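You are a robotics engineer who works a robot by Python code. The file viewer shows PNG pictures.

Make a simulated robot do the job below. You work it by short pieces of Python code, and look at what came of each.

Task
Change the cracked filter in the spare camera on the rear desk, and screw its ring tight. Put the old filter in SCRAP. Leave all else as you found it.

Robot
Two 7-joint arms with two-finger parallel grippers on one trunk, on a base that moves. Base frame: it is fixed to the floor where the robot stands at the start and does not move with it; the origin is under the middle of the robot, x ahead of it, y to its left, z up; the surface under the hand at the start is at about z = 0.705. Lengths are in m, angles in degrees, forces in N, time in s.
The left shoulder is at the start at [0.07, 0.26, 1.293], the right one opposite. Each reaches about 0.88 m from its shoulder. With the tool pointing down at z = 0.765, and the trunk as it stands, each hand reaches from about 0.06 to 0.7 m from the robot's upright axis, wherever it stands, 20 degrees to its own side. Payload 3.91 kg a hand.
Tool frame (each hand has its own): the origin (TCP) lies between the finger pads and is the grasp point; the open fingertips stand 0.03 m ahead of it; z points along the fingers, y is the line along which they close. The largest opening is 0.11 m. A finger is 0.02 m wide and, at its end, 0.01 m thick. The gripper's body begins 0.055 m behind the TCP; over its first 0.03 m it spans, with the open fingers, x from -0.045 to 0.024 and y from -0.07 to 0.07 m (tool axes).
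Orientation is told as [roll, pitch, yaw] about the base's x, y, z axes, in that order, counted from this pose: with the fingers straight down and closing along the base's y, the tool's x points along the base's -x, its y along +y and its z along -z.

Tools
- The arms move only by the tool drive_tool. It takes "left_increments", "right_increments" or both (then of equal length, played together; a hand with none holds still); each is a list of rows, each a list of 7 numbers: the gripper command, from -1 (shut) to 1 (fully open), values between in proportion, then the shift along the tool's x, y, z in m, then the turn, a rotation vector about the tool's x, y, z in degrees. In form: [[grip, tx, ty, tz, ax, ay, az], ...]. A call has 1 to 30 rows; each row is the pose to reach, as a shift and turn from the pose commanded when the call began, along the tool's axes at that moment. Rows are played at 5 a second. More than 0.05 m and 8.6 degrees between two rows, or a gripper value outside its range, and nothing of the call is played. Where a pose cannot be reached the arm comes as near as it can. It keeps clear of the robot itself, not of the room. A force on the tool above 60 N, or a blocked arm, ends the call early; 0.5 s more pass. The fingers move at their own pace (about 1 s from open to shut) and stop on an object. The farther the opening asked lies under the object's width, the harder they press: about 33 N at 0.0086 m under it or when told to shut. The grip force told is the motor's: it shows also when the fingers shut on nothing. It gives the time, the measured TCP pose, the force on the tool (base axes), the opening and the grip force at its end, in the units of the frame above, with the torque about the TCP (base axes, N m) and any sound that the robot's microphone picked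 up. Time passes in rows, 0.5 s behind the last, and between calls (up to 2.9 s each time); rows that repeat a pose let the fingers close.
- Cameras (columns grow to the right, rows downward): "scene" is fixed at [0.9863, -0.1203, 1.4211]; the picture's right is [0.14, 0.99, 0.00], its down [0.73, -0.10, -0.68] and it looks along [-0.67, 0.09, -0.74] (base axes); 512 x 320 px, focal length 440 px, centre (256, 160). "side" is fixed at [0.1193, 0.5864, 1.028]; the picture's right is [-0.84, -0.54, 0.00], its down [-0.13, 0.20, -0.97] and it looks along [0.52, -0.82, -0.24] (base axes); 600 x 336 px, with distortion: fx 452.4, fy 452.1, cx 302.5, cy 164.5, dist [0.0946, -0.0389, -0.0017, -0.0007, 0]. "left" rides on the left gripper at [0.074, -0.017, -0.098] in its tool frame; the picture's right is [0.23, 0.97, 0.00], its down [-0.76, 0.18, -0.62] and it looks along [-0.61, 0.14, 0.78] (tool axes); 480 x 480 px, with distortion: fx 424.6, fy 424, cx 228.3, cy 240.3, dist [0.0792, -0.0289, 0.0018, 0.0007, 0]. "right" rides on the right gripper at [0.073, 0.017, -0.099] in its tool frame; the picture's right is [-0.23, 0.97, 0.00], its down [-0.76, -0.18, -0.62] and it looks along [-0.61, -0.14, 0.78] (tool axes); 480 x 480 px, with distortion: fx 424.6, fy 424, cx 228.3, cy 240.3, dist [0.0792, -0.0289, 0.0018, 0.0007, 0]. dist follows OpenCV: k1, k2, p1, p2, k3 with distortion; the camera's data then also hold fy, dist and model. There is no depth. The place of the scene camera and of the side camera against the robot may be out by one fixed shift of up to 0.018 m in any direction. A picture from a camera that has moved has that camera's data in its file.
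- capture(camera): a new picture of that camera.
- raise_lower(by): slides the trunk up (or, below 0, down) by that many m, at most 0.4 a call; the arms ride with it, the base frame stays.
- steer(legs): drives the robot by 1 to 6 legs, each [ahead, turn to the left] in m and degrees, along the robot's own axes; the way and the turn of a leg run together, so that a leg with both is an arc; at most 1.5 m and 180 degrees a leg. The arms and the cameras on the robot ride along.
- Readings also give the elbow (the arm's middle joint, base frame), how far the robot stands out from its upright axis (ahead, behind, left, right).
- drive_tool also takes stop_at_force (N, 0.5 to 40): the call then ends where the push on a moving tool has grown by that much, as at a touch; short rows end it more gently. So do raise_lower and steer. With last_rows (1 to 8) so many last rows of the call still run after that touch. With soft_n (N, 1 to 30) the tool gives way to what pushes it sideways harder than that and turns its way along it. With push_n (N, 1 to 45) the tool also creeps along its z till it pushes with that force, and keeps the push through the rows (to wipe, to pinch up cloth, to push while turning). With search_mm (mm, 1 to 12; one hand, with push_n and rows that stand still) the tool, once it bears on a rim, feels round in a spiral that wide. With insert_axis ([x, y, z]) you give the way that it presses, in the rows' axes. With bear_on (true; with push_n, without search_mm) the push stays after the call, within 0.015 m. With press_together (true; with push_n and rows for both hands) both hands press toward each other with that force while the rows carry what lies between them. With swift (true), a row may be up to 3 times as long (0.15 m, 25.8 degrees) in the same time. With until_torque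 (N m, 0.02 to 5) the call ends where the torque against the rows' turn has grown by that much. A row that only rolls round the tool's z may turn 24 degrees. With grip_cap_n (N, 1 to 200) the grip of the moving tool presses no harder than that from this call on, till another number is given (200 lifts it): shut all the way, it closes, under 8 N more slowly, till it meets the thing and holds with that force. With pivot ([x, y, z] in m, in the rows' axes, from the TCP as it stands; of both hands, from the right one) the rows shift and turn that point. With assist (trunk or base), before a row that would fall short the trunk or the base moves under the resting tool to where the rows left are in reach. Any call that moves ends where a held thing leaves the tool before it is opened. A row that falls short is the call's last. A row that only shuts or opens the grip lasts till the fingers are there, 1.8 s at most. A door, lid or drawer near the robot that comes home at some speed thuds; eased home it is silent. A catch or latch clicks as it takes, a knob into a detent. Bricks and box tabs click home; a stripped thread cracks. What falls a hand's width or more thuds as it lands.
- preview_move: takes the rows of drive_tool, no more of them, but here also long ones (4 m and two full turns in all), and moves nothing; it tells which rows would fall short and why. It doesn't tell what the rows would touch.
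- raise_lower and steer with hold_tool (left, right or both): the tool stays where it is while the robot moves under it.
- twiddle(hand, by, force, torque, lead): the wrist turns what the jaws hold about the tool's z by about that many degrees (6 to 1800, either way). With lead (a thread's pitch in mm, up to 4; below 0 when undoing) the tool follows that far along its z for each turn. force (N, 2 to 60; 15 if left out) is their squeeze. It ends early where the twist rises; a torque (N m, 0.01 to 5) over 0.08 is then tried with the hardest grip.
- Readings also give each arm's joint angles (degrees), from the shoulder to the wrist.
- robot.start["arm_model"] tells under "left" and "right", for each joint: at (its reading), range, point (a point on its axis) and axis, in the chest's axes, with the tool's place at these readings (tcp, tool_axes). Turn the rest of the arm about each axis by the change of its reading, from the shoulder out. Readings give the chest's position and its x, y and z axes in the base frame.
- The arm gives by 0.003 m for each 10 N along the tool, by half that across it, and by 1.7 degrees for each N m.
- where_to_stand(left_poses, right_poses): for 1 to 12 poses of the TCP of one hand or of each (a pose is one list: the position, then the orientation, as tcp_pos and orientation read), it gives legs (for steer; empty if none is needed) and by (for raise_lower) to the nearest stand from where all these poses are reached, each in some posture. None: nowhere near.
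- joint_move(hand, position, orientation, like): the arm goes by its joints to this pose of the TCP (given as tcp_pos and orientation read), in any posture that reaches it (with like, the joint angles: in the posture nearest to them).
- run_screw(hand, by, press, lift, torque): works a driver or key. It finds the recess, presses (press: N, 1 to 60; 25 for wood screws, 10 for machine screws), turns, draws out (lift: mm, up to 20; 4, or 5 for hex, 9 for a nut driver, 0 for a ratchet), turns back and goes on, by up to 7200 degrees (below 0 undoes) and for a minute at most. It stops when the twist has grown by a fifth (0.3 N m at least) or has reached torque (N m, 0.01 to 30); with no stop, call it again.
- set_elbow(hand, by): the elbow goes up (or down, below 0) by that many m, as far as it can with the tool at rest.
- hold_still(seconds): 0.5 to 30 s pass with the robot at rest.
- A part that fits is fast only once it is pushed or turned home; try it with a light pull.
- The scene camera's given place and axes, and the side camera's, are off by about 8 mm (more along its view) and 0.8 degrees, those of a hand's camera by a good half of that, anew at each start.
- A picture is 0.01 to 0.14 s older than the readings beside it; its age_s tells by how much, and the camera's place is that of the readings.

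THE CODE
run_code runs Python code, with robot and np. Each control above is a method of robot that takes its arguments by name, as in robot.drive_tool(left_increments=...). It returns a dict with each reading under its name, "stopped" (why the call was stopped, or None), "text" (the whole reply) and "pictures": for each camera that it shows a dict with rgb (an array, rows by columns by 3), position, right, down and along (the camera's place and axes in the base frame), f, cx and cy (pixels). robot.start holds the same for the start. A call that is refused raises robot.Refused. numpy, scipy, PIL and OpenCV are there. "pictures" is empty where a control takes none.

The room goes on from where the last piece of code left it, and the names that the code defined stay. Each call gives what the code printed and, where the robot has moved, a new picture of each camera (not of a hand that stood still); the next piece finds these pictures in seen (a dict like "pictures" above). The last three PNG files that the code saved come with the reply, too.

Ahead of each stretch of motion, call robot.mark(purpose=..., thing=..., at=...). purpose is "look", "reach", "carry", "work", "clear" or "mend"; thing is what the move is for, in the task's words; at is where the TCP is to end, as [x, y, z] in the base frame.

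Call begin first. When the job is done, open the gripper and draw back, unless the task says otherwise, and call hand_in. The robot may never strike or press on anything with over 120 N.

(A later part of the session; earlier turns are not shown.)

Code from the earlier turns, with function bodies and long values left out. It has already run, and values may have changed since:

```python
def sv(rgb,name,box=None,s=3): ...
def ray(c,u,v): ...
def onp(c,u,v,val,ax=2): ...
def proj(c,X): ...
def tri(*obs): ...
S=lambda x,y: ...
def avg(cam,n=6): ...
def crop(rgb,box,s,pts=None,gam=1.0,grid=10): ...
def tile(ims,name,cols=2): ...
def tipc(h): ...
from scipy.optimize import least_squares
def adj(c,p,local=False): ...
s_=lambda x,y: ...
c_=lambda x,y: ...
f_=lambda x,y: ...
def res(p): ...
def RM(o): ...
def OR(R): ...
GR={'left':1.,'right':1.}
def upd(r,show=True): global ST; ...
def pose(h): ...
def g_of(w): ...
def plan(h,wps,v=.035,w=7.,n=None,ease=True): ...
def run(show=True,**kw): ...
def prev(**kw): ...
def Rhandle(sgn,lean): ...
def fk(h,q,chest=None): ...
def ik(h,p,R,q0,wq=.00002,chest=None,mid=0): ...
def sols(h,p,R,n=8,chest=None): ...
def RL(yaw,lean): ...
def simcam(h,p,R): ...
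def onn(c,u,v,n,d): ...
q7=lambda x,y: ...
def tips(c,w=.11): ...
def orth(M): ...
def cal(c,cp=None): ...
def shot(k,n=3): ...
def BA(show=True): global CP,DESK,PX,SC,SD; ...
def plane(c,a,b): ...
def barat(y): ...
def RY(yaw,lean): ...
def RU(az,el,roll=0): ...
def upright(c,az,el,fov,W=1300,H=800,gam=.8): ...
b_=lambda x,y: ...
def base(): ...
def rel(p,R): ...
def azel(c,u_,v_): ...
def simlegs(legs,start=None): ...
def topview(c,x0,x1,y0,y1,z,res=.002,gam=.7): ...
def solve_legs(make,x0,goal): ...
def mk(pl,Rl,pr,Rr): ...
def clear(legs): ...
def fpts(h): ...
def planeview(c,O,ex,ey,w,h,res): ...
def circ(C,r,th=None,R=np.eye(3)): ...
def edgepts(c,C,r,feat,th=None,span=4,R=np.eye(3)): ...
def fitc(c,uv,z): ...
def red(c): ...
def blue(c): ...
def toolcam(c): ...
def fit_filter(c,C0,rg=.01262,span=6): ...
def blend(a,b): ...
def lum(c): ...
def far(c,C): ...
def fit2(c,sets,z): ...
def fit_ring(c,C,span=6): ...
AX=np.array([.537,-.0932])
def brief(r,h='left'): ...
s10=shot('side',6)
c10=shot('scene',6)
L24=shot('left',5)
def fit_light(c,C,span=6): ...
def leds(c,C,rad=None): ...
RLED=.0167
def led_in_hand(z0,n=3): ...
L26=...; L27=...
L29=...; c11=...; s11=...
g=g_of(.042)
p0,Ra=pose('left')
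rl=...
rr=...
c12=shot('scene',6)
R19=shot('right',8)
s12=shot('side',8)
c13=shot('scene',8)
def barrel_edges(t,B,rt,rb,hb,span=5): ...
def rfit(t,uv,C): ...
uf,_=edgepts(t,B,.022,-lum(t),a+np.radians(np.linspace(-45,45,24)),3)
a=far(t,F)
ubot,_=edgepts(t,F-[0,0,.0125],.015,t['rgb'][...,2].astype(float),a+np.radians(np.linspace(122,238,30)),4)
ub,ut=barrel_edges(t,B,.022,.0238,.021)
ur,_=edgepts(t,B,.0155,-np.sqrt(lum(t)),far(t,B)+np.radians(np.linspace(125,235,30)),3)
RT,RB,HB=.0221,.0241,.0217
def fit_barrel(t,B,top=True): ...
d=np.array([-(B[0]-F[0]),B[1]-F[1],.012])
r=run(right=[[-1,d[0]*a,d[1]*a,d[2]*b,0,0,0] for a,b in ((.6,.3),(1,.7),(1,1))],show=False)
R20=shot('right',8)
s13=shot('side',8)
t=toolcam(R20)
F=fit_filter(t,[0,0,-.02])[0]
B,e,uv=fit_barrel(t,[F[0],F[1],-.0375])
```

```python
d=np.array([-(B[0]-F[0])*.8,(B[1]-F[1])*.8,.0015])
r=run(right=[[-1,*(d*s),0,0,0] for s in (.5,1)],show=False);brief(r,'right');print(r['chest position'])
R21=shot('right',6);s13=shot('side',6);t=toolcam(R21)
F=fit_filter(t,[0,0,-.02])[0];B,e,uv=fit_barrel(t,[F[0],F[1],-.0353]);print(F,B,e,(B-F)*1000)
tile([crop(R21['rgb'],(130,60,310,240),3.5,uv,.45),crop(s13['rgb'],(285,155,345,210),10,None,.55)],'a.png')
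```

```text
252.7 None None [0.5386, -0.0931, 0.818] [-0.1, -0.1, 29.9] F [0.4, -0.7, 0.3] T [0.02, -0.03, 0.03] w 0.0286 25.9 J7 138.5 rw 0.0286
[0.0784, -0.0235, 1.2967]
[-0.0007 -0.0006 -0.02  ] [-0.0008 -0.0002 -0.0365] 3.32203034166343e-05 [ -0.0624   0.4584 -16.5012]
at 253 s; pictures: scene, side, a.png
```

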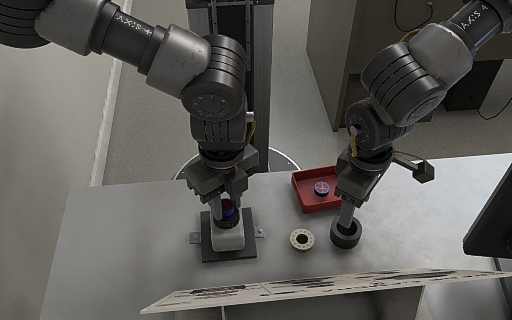

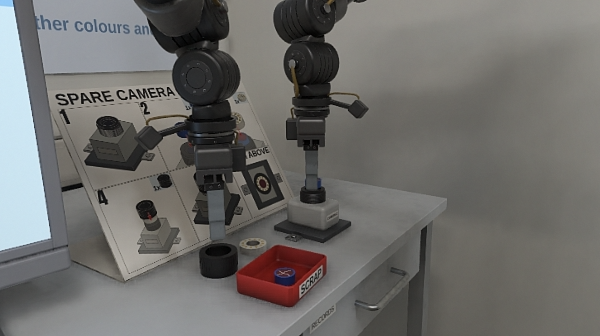

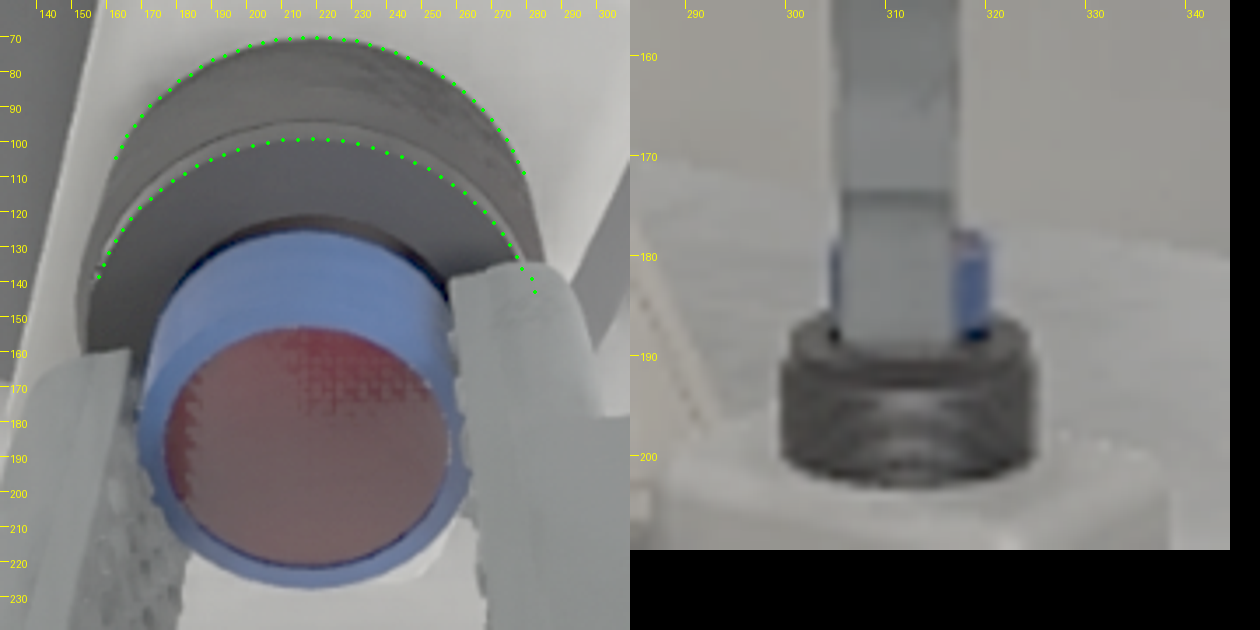

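```python
r=run(right=[[-1,0,.0003,.0012*k,0,0,0] for k in range(1,10)],stop_at_force=4,show=False);brief(r,'right')
R22=shot('right',6);s13=shot('side',6);t=toolcam(R22)
F=fit_filter(t,[0,0,-.02])[0];B,e,uv=fit_barrel(t,[F[0],F[1],-.032]);print(F,B,e,(B-F)*1000)
tile([crop(R22['rgb'],(130,60,310,240),3.5,uv,.45),crop(s13['rgb'],(285,155,345,210),10,None,.55)],'a.png')
```

```text
254.5 stopped in row 7 (right hand): the force on the tool changed by as much as was asked; the commanded pose now lies on the row's line, as far along as the tool got None [0.5377, -0.0934, 0.8117] [-0.1, 0.0, 29.9] F [-0.2, 0.7, 0.6] T [0.0, 0.06, 0.02] w 0.0286 26.2 J7 138.1 rw 0.0286
[-0.0007 -0.0006 -0.02  ] [ 0.0002 -0.0004 -0.0323] 3.265566754118848e-05 [  0.9696   0.2379 -12.3014]
at 255 s; pictures: scene, right, side, a.png
```

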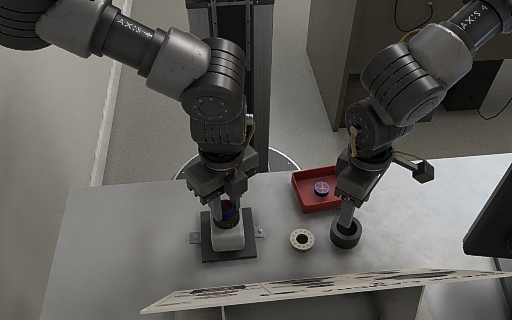

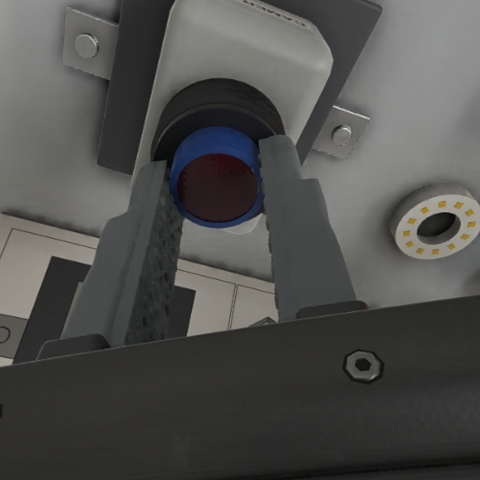

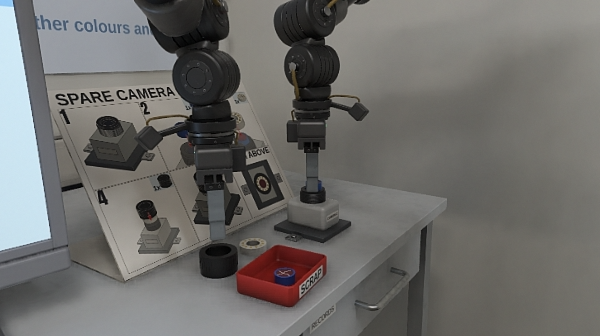

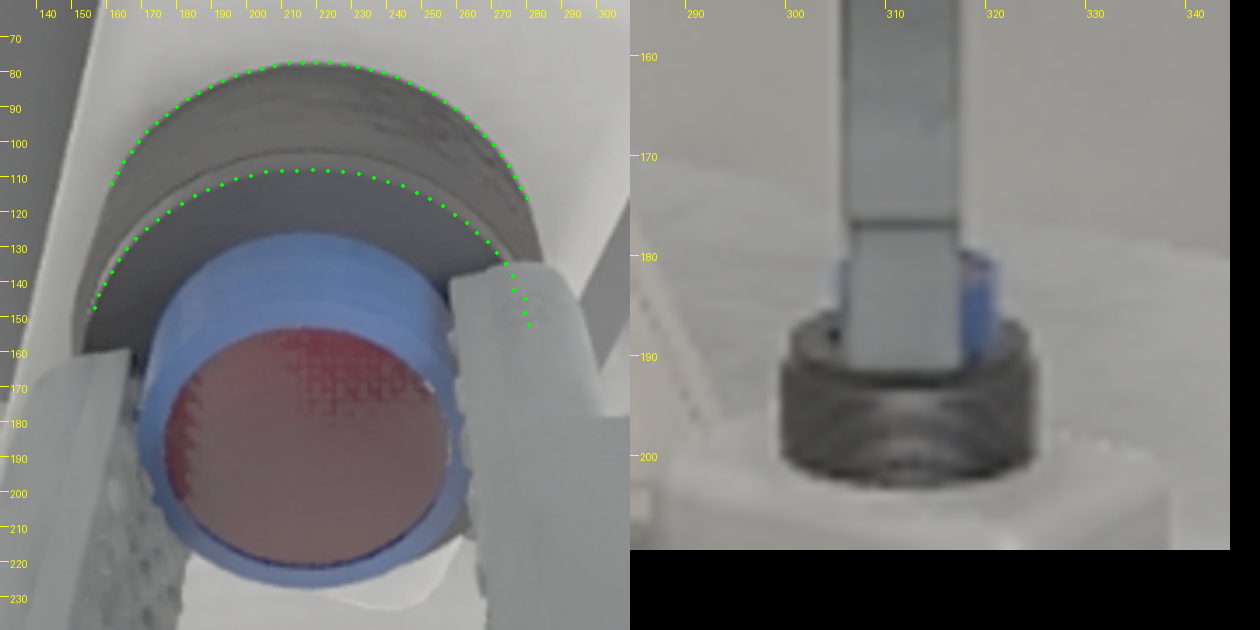

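```python
r=run(right=[[-1,-.0009,.0001,0,0,0,0]]+[[-1,-.001,.0001,.0008*k,0,0,0] for k in range(1,9)],stop_at_force=4,show=False);brief(r,'right')
R23=shot('right',6);s14=shot('side',6);t=toolcam(R23)
F=fit_filter(t,[0,0,-.02])[0];B,e,uv=fit_barrel(t,[F[0],F[1],-.031]);print(F,B,e,(B-F)*1000)
tile([crop(R23['rgb'],(130,60,310,240),3.5,uv,.45),crop(s14['rgb'],(285,155,345,210),10,None,.55)],'a.png')
```

```text
256.0 stopped in row 5 (right hand): the force on the tool changed by as much as was asked; the commanded pose now lies on the row's line, as far along as the tool got None [0.5378, -0.0913, 0.8133] [-0.1, -0.1, 29.9] F [-0.5, 1.0, 0.7] T [0.03, -0.02, 0.03] w 0.0286 26.5 J7 138.0 rw 0.0286
[-0.0007 -0.0006 -0.02  ] [-0.0009 -0.0009 -0.0318] 3.358813703084434e-05 [ -0.1523  -0.2276 -11.7828]
at 256 s; pictures: scene, side, a.png
```

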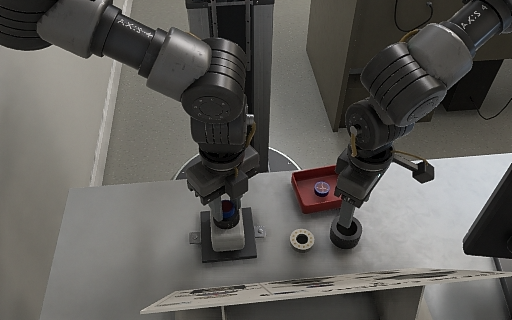

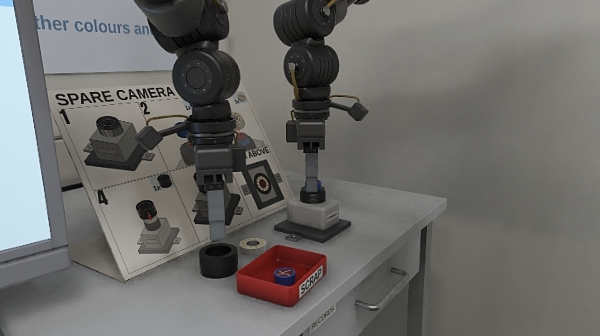

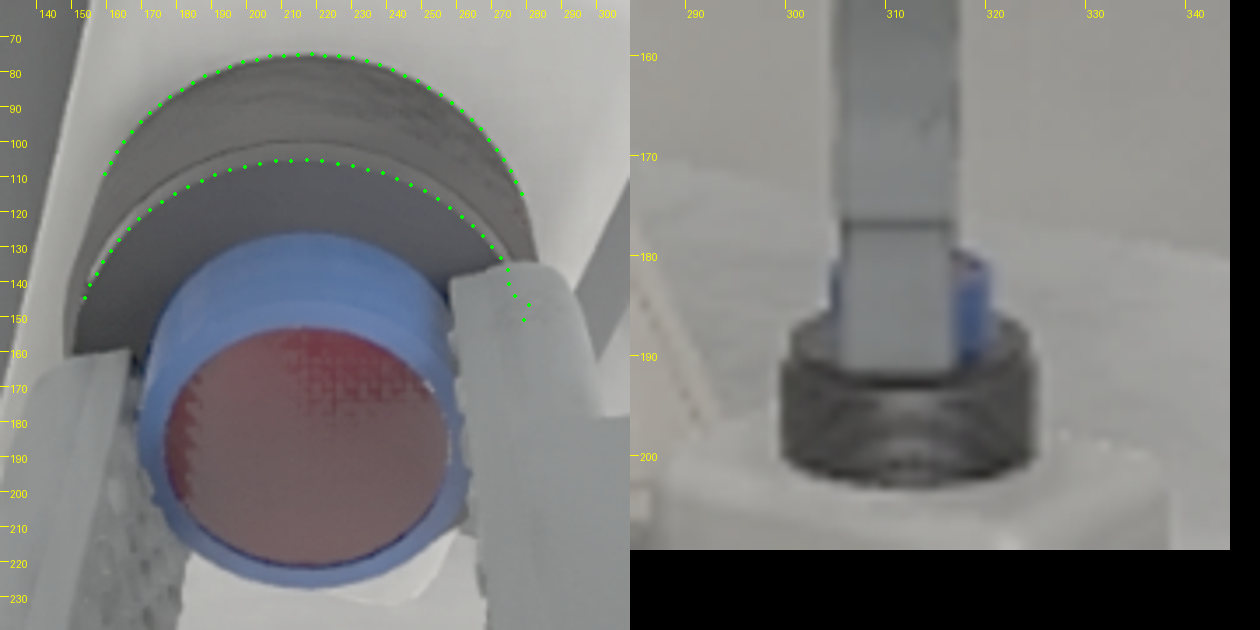

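```python
robot.mark(purpose='clear',thing='new filter',at=[.66,-.32,.86])
r=run(right=[[g_of(.040),0,0,0,0,0,0]],show=False);brief(r,'right')
R24=shot('right',6);s15=shot('side',6);t=toolcam(R24)
F=fit_filter(t,[0,0,-.0225],span=8)[0];B,e,uv=fit_barrel(t,B);print(F,B,e,(B-F)*1000)
t=toolcam(L29);F0=fit_filter(t,[0,0,-.045])[0];print('old',(fit_barrel(t,F0-[0,0,.009])[0]-F0)*1000)
tile([crop(R24['rgb'],(130,60,310,240),3.5,None,.45),crop(s15['rgb'],(285,155,345,210),10,None,.55)],'a.png')
```

```text
256.5 None None [0.5381, -0.0913, 0.8133] [-0.1, -0.1, 29.9] F [0.08, -0.28, 0.4] T [0.05, 0.02, -0.01] w 0.0396 0.1 J7 138.0 rw 0.0396
[-0.0005 -0.0009 -0.0233] [-0.0011 -0.0007 -0.0319] 3.261043795188545e-05 [-0.6027  0.1318 -8.5652]
old [  0.3396   0.2713 -10.4259]
at 257 s; pictures: scene, right, side, a.png
```

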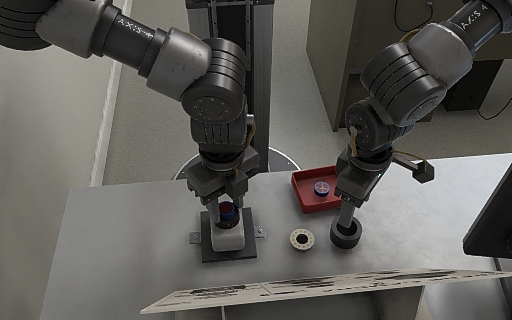

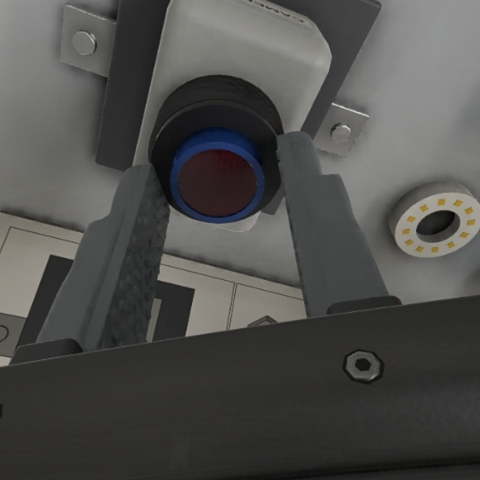

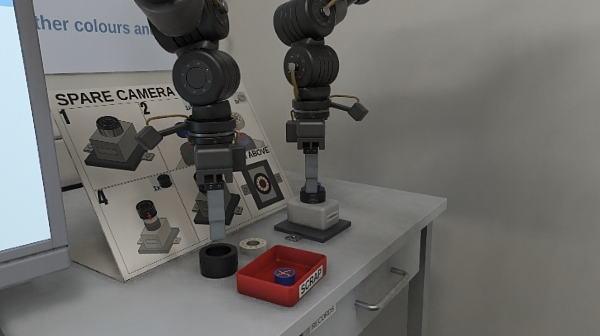

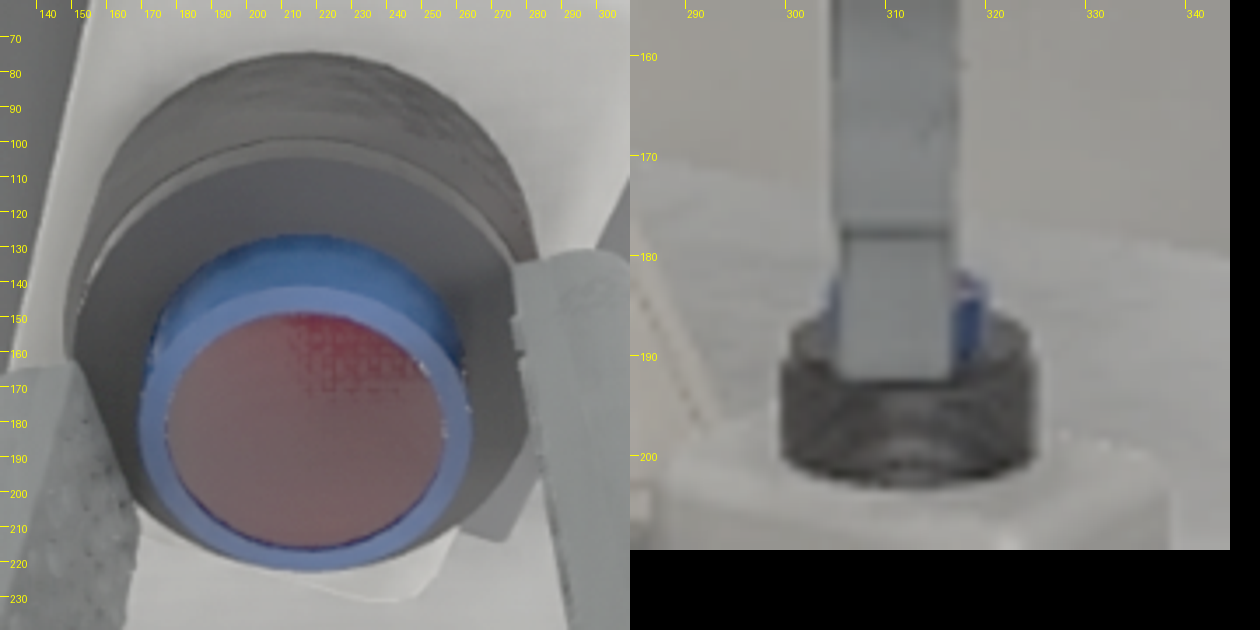

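```python
p0,Ra=pose('right')
rr=plan('right',[(p0+[0,0,.03],None,None),([.56,-.15,.875],RY(24,0),g_of(.06)),([.66,-.325,.87],RY(10,0),1)],n=14)
rl=[[GR['left'],0,0,0,0,0,0]]*6+plan('left',[([.571,.06,.795],RY(-135,0),None),([.5725,.041,.765],None,None)],n=8)
prev(left=rl,right=rr)
robot.mark(purpose='reach',thing='light ring',at=[.5725,.041,.7375])
r=run(left=rl,right=rr,show=False);brief(r);brief(r,'right');print(r['right_elbow'],r['stands out'])
s16=shot('side',8);c14=shot('scene',8)
H,L32=led_in_hand(-.048);print(H)
tile([crop(s11['rgb'],(285,165,345,210),10,None,.55),crop(s16['rgb'],(285,165,345,210),10,None,.55),crop(c11['rgb'],(196,190,256,235),10,None,.55),crop(c14['rgb'],(196,190,256,235),10,None,.55)],'a.png')
```

```text
every row is in reach
259.8 None None [0.5712, 0.0387, 0.7671] [-0.2, 0.0, -135.0] F [0.0, 0.5, -0.4] T [-0.01, 0.0, 0.04] w 0.0596 0.0 J7 22.6 rw 0.1079
259.8 None None [0.6618, -0.3258, 0.8688] [-0.1, 0.2, 10.3] F [-0.2, 0.1, 0.0] T [-0.03, 0.03, 0.0] w 0.1079 0.2 J7 122.5 rw 0.1079
[0.479, -0.4364, 1.2408] [0.65, 0.284, 0.35, 0.48]
[-0.0019 -0.0006 -0.0509]
at 260 s; pictures: scene, right, left, side, a.png
```

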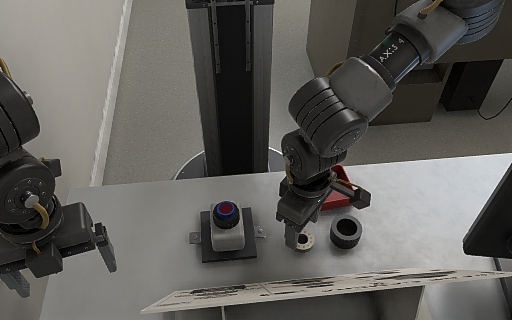

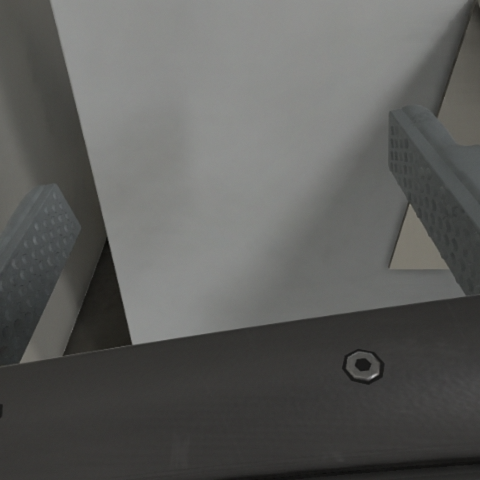

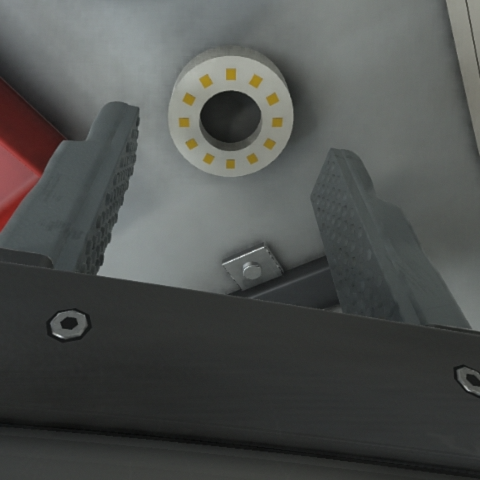

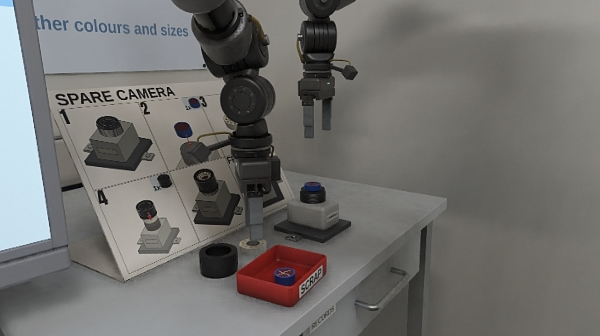

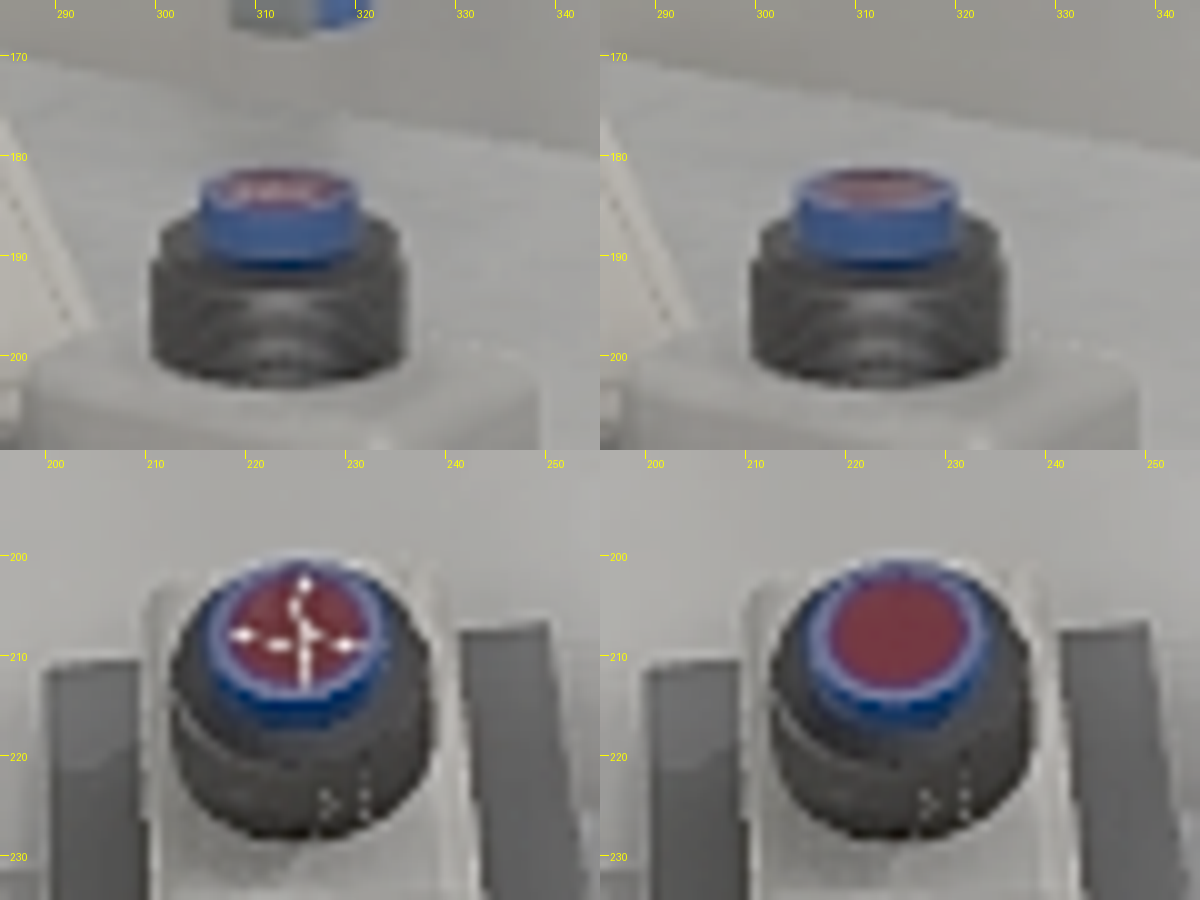

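```python
want=np.array([0,.0001,-.0205]);d=(H-want)*[-1,1,-1];g=GR['left']
r=run(left=[[g,d[0]*min(1,2*s),d[1]*min(1,2*s),(d[2]-.0005)*s,0,0,0] for s in (.2,.4,.6,.8,.94,1)],stop_at_force=5,show=False);brief(r)
H,_=led_in_hand(-.02);print(H);d=(H-want)*[-1,1,-1]
if np.abs(d).max()<.004:
    r=run(left=[[g,*d,0,0,0],[-1,*d,0,0,0]],grip_cap_n=25,show=False);brief(r)
    H,_=led_in_hand(-.02);print(H)
    if .041<r['left_width']<.046:
        robot.mark(purpose='carry',thing='light ring',at=[*AX,.819])
        p0,Ra=pose('left')
        rows=plan('left',[(p0+[0,0,.04],None,None),([.56,0,.83],RY(-135,0),None),([.541,-.072,.848],None,None),([.5365,-.0935,.838],None,None)],v=.022)
        r=run(left=rows,show=False);brief(r)
        H,L33=led_in_hand(-.02,6);t=toolcam(L33);B,e,uv=fit_barrel(t,[0,0,.781-r['left_tcp_pos'][2]]);print(H,B,e,(B-H)*1000)
        for c,z,top in ((L27,-.057,True),(L26,-.035,False),(L24,-.061,False)):
            h_=leds(toolcam(c),[0,0,z+.017 if not top else -.018],RLED)[0];b_2,e,_=fit_barrel(toolcam(c),[h_[0],h_[1],z],top);print('ref',h_,b_2,(b_2-h_)*1000)
        s17=shot('side',6)
        tile([crop(L33['rgb'],(140,15,330,240),3,uv,.55),crop(s17['rgb'],(285,150,345,215),10,None,.7)],'a.png')
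```

```text
261.7 None None [0.5728, 0.0426, 0.7366] [-0.1, 0.0, -135.0] F [0.1, 0.0, -0.1] T [-0.01, -0.02, -0.01] w 0.0596 0.0 J7 18.6 rw 0.1079
[ 0.0005  0.0007 -0.0201]
263.1 None None [0.5715, 0.04, 0.7362] [-0.2, 0.0, -135.0] F [0.0, 0.0, 1.5] T [-0.03, -0.03, 0.0] w 0.0432 22.9 J7 18.6 rw 0.1079
[ 0.0003  0.0001 -0.0197]
266.0 None None [0.5389, -0.0919, 0.8361] [0.1, 0.1, -135.0] F [0.2, 0.0, -0.4] T [0.03, 0.0, 0.01] w 0.0432 22.7 J7 35.9 rw 0.1079
[ 0.0003  0.0001 -0.0197] [ 0.0032 -0.0001 -0.0564] 4.5391553049939706e-05 [  2.8472  -0.2121 -36.7257]
ref [-0.0005  0.0001 -0.0181] [-0.0007  0.0004 -0.0558] [ -0.2189   0.2638 -37.7491]
ref [-0.0004  0.0002 -0.0182] [-0.0001 -0.0009 -0.0351] [  0.3145  -1.081  -16.965 ]
ref [ 0.0016 -0.0013 -0.0439] [ 0.0018 -0.0015 -0.061 ] [  0.1927  -0.2216 -17.1625]
at 266 s; pictures: scene, left, side, a.png
```

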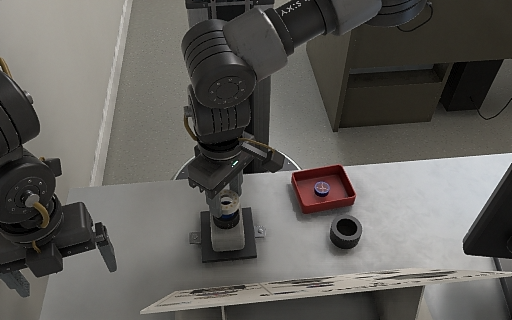

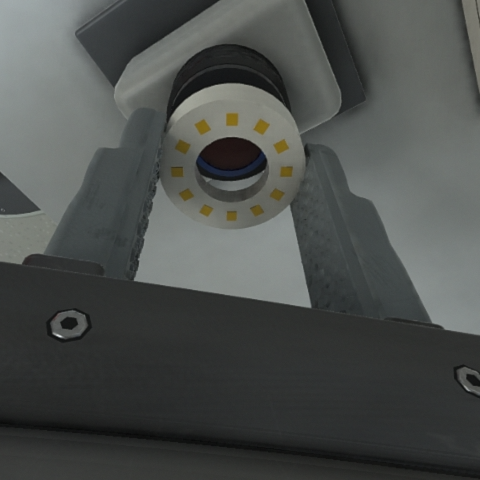

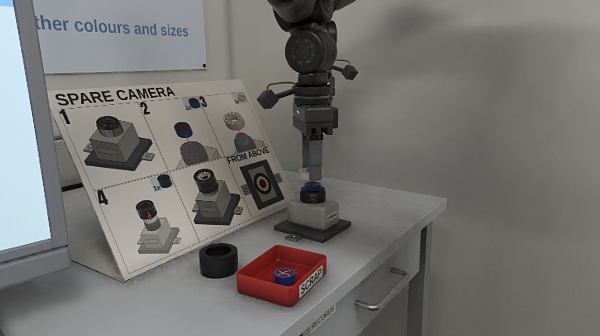

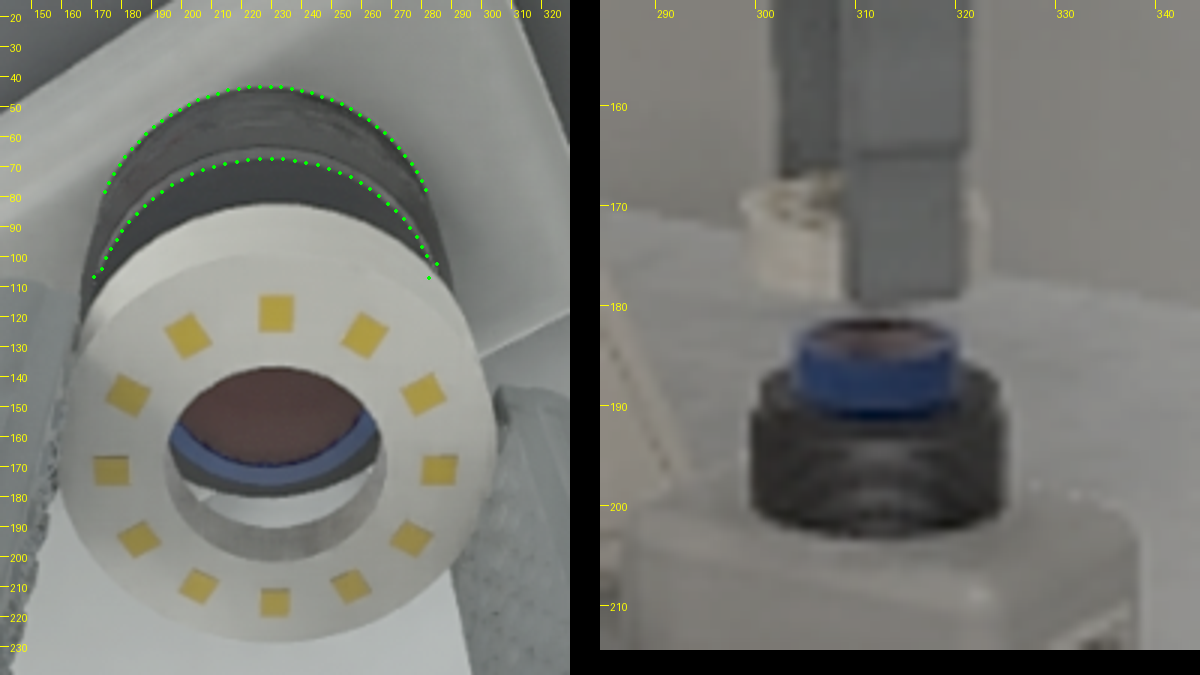

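```python
def meas(zB,top=True):
    H,c=led_in_hand(-.02,5);t=toolcam(c);B,e,uv=fit_barrel(t,[H[0],H[1],zB],top);print(H,B,round(e*1000,3),(B-H)*1000);return H,B,c,uv
tgt=np.array([.0003,0,0])
d=(B-H-tgt)*[-1,1,0]*.9;d[2]=.011
r=run(left=[[-1,d[0]*a,d[1]*a,d[2]*b,0,0,0] for a,b in ((.6,.25),(1,.55),(1,.85),(1,1))],show=False);brief(r)
H,B,L34,uv=meas(B[2]+.011)
d=(B-H-tgt)*[-1,1,0]*.8
if np.abs(d).max()<.0009:
    r=run(left=[[-1,d[0],d[1],.0012*k,0,0,0] for k in range(1,13)],stop_at_force=4,show=False);brief(r)
    H,B,L34,uv=meas(.781-r['left_tcp_pos'][2],False)
s17=shot('side',6)
tile([crop(L34['rgb'],(140,15,330,240),3,uv,.55),crop(s17['rgb'],(285,150,345,215),10,None,.7)],'a.png')
```

```text
267.1 None None [0.5346, -0.0931, 0.827] [0.1, 0.1, -135.0] F [-0.8, 0.5, -0.4] T [0.0, 0.02, 0.01] w 0.0432 22.2 J7 35.4 rw 0.1079
[ 0.0003  0.0001 -0.0197] [ 0.0002  0.0013 -0.046 ] 0.034 [ -0.0769   1.1847 -26.3109]
at 267 s; pictures: scene, left, side, a.png
```

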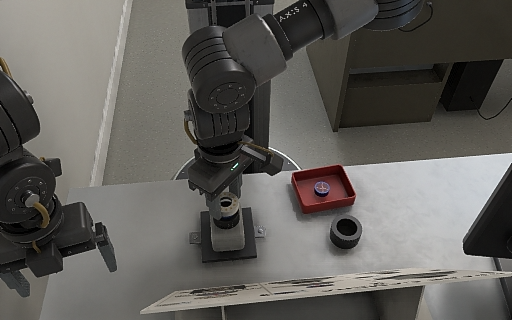

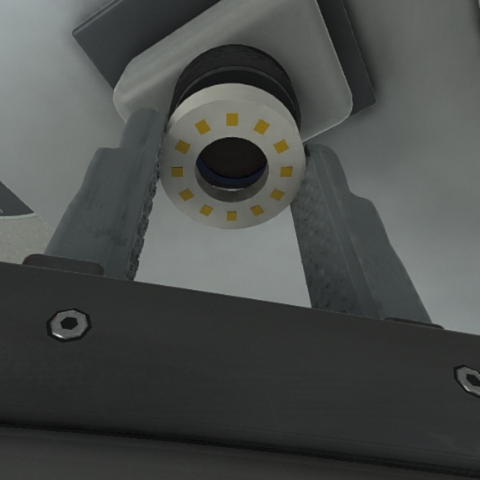

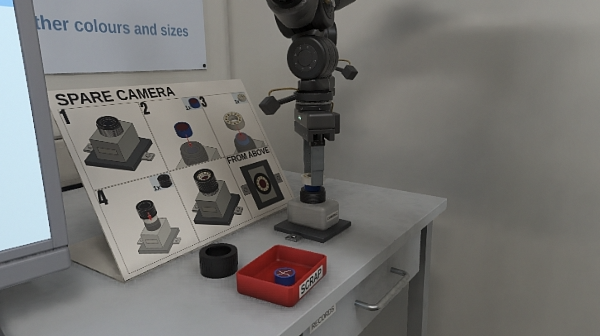

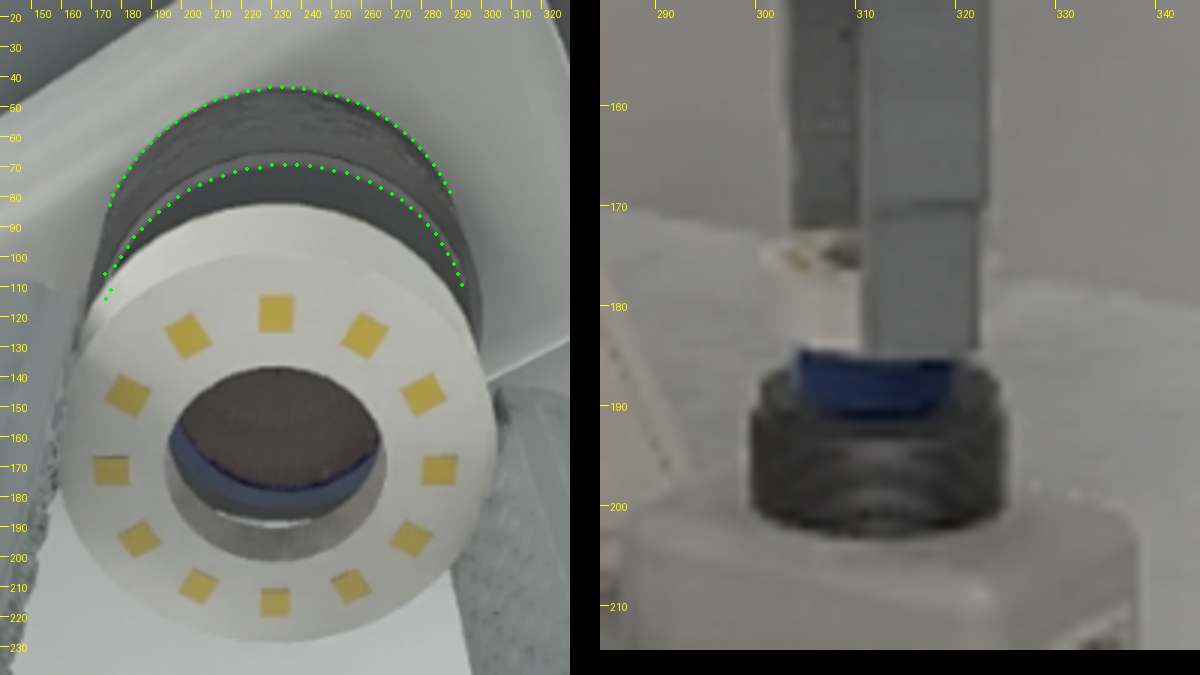

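```python
r=run(left=[[-1,.0003,.001,.0012*k,0,0,0] for k in range(1,13)],stop_at_force=4,show=False);brief(r)
H,B,L35,uv=meas(.781-r['left_tcp_pos'][2],False)
s18=shot('side',6)
tile([crop(L35['rgb'],(140,15,330,240),2.4,uv,.55),crop(L26['rgb'],(140,15,330,240),2.4,None,.55),crop(s18['rgb'],(290,160,340,215),9,None,.7)],'a.png',3)
```

```text
269.7 stopped in row 11 (left hand): the force on the tool changed by as much as was asked; the commanded pose now lies on the row's line, as far along as the tool got None [0.5371, -0.0937, 0.8172] [0.1, 0.1, -135.0] F [-0.5, 0.3, 0.2] T [0.03, 0.05, 0.02] w 0.0432 22.3 J7 33.8 rw 0.1079
[ 0.0003  0.0001 -0.0197] [ 0.0013 -0.0006 -0.0369] 0.03 [  1.0349  -0.6885 -17.1627]
at 270 s; pictures: scene, left, side, a.png
```

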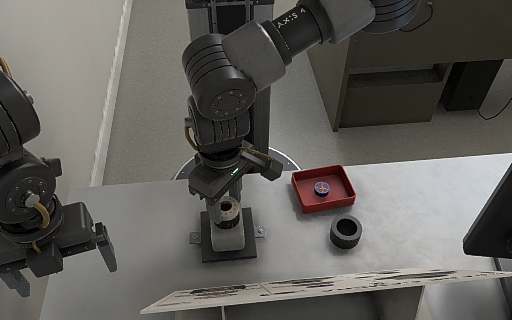

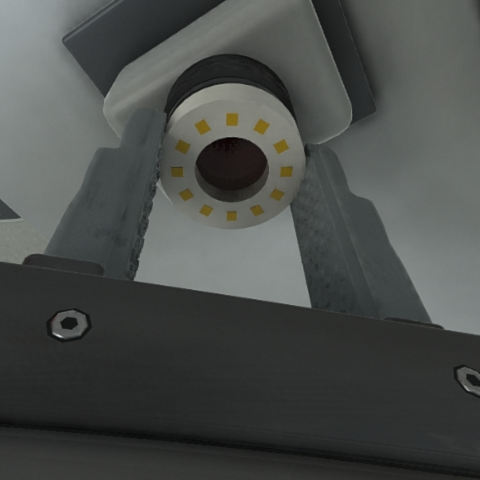

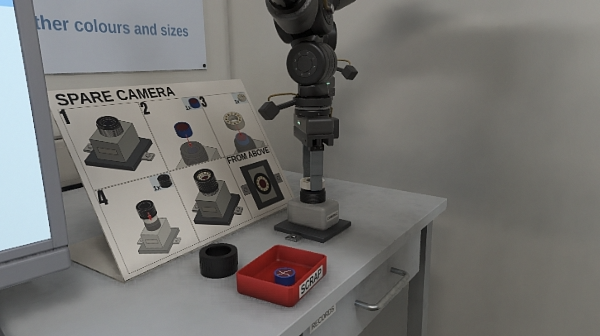

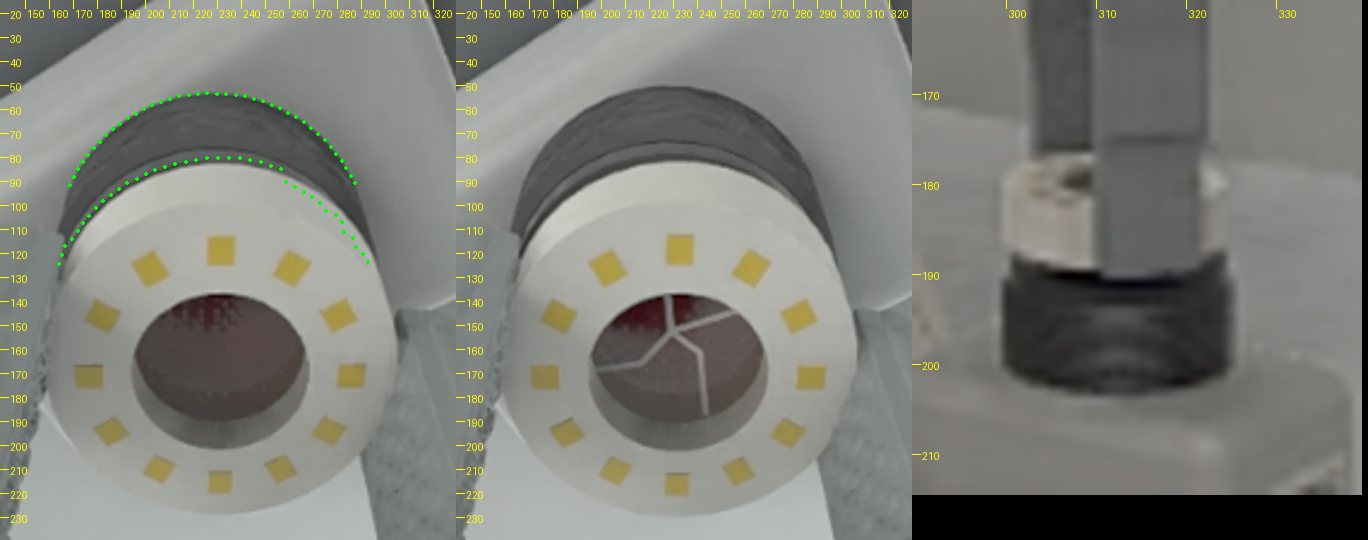

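```python
g=g_of(.058)
r=run(left=[[-1,-.0007,-.0005,0,0,0,0],[-1,-.0007,-.0005,0,0,0,0],[g,-.0007,-.0005,0,0,0,0]],show=False);brief(r)
H,B,L36,uv=meas(-.037,False)
robot.mark(purpose='reach',thing="spare camera's ring",at=[.572,.126,.747])
p0,Ra=pose('left')
rows=plan('left',[(p0+[0,0,.028],None,None),([.55,-.02,.848],RY(-135,0),g_of(.072)),([.57,.105,.805],None,None),([.572,.1255,.778],None,None)],v=.025)
r=run(left=rows,show=False);brief(r)
s19=shot('side',8);c15=shot('scene',8)
RO,RI=.02769,.01926
def ring_in_hand(z0,n=3,span=10):
    c=shot('left',n);t=toolcam(c);C=np.array([0,0,z0])
    for sp in (span,4,2):
        uo,g_=edgepts(t,C,RO,-np.sqrt(lum(t)),far(t,C)+np.radians(np.linspace(-62,62,40)),sp)
        X,rr_,e=fitc(t,uo,C[2]);C=X if sp==span else t['position']+(X-t['position'])*RO/rr_
    return C,X,rr_,c
C,X,rr_,L37=ring_in_hand(.736-r['left_tcp_pos'][2]);print(C,X,rr_)
tile([crop(s10['rgb'],(285,165,345,210),10,None,.55),crop(s19['rgb'],(285,165,345,210),10,None,.55),crop(c10['rgb'],(196,190,256,235),10,None,.55),crop(c15['rgb'],(196,190,256,235),10,None,.55)],'a.png')
crop(L37['rgb'],(120,20,340,240),4,proj(toolcam(L37),circ(X,rr_)),.5).save('b.png')
```

```text
270.5 None None [0.5352, -0.0922, 0.8173] [0.2, 0.1, -135.0] F [0.29, -0.71, -0.22] T [-0.01, 0.02, -0.02] w 0.0586 0.0 J7 34.2 rw 0.1079
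[ 0.0003  0.0005 -0.0195] [ 0.001   0.0013 -0.0368] 0.03 [  0.6787   0.7515 -17.3531]
273.8 None None [0.574, 0.1249, 0.7796] [-0.2, -0.3, -135.0] F [0.4, 0.3, -0.8] T [0.02, -0.01, 0.02] w 0.0722 0.0 J7 19.6 rw 0.1079
[ 0.0012 -0.002  -0.0433] [ 0.0012 -0.002  -0.0433] 0.027686790317875968
at 274 s; pictures: scene, left, side, a.png, b.png
```

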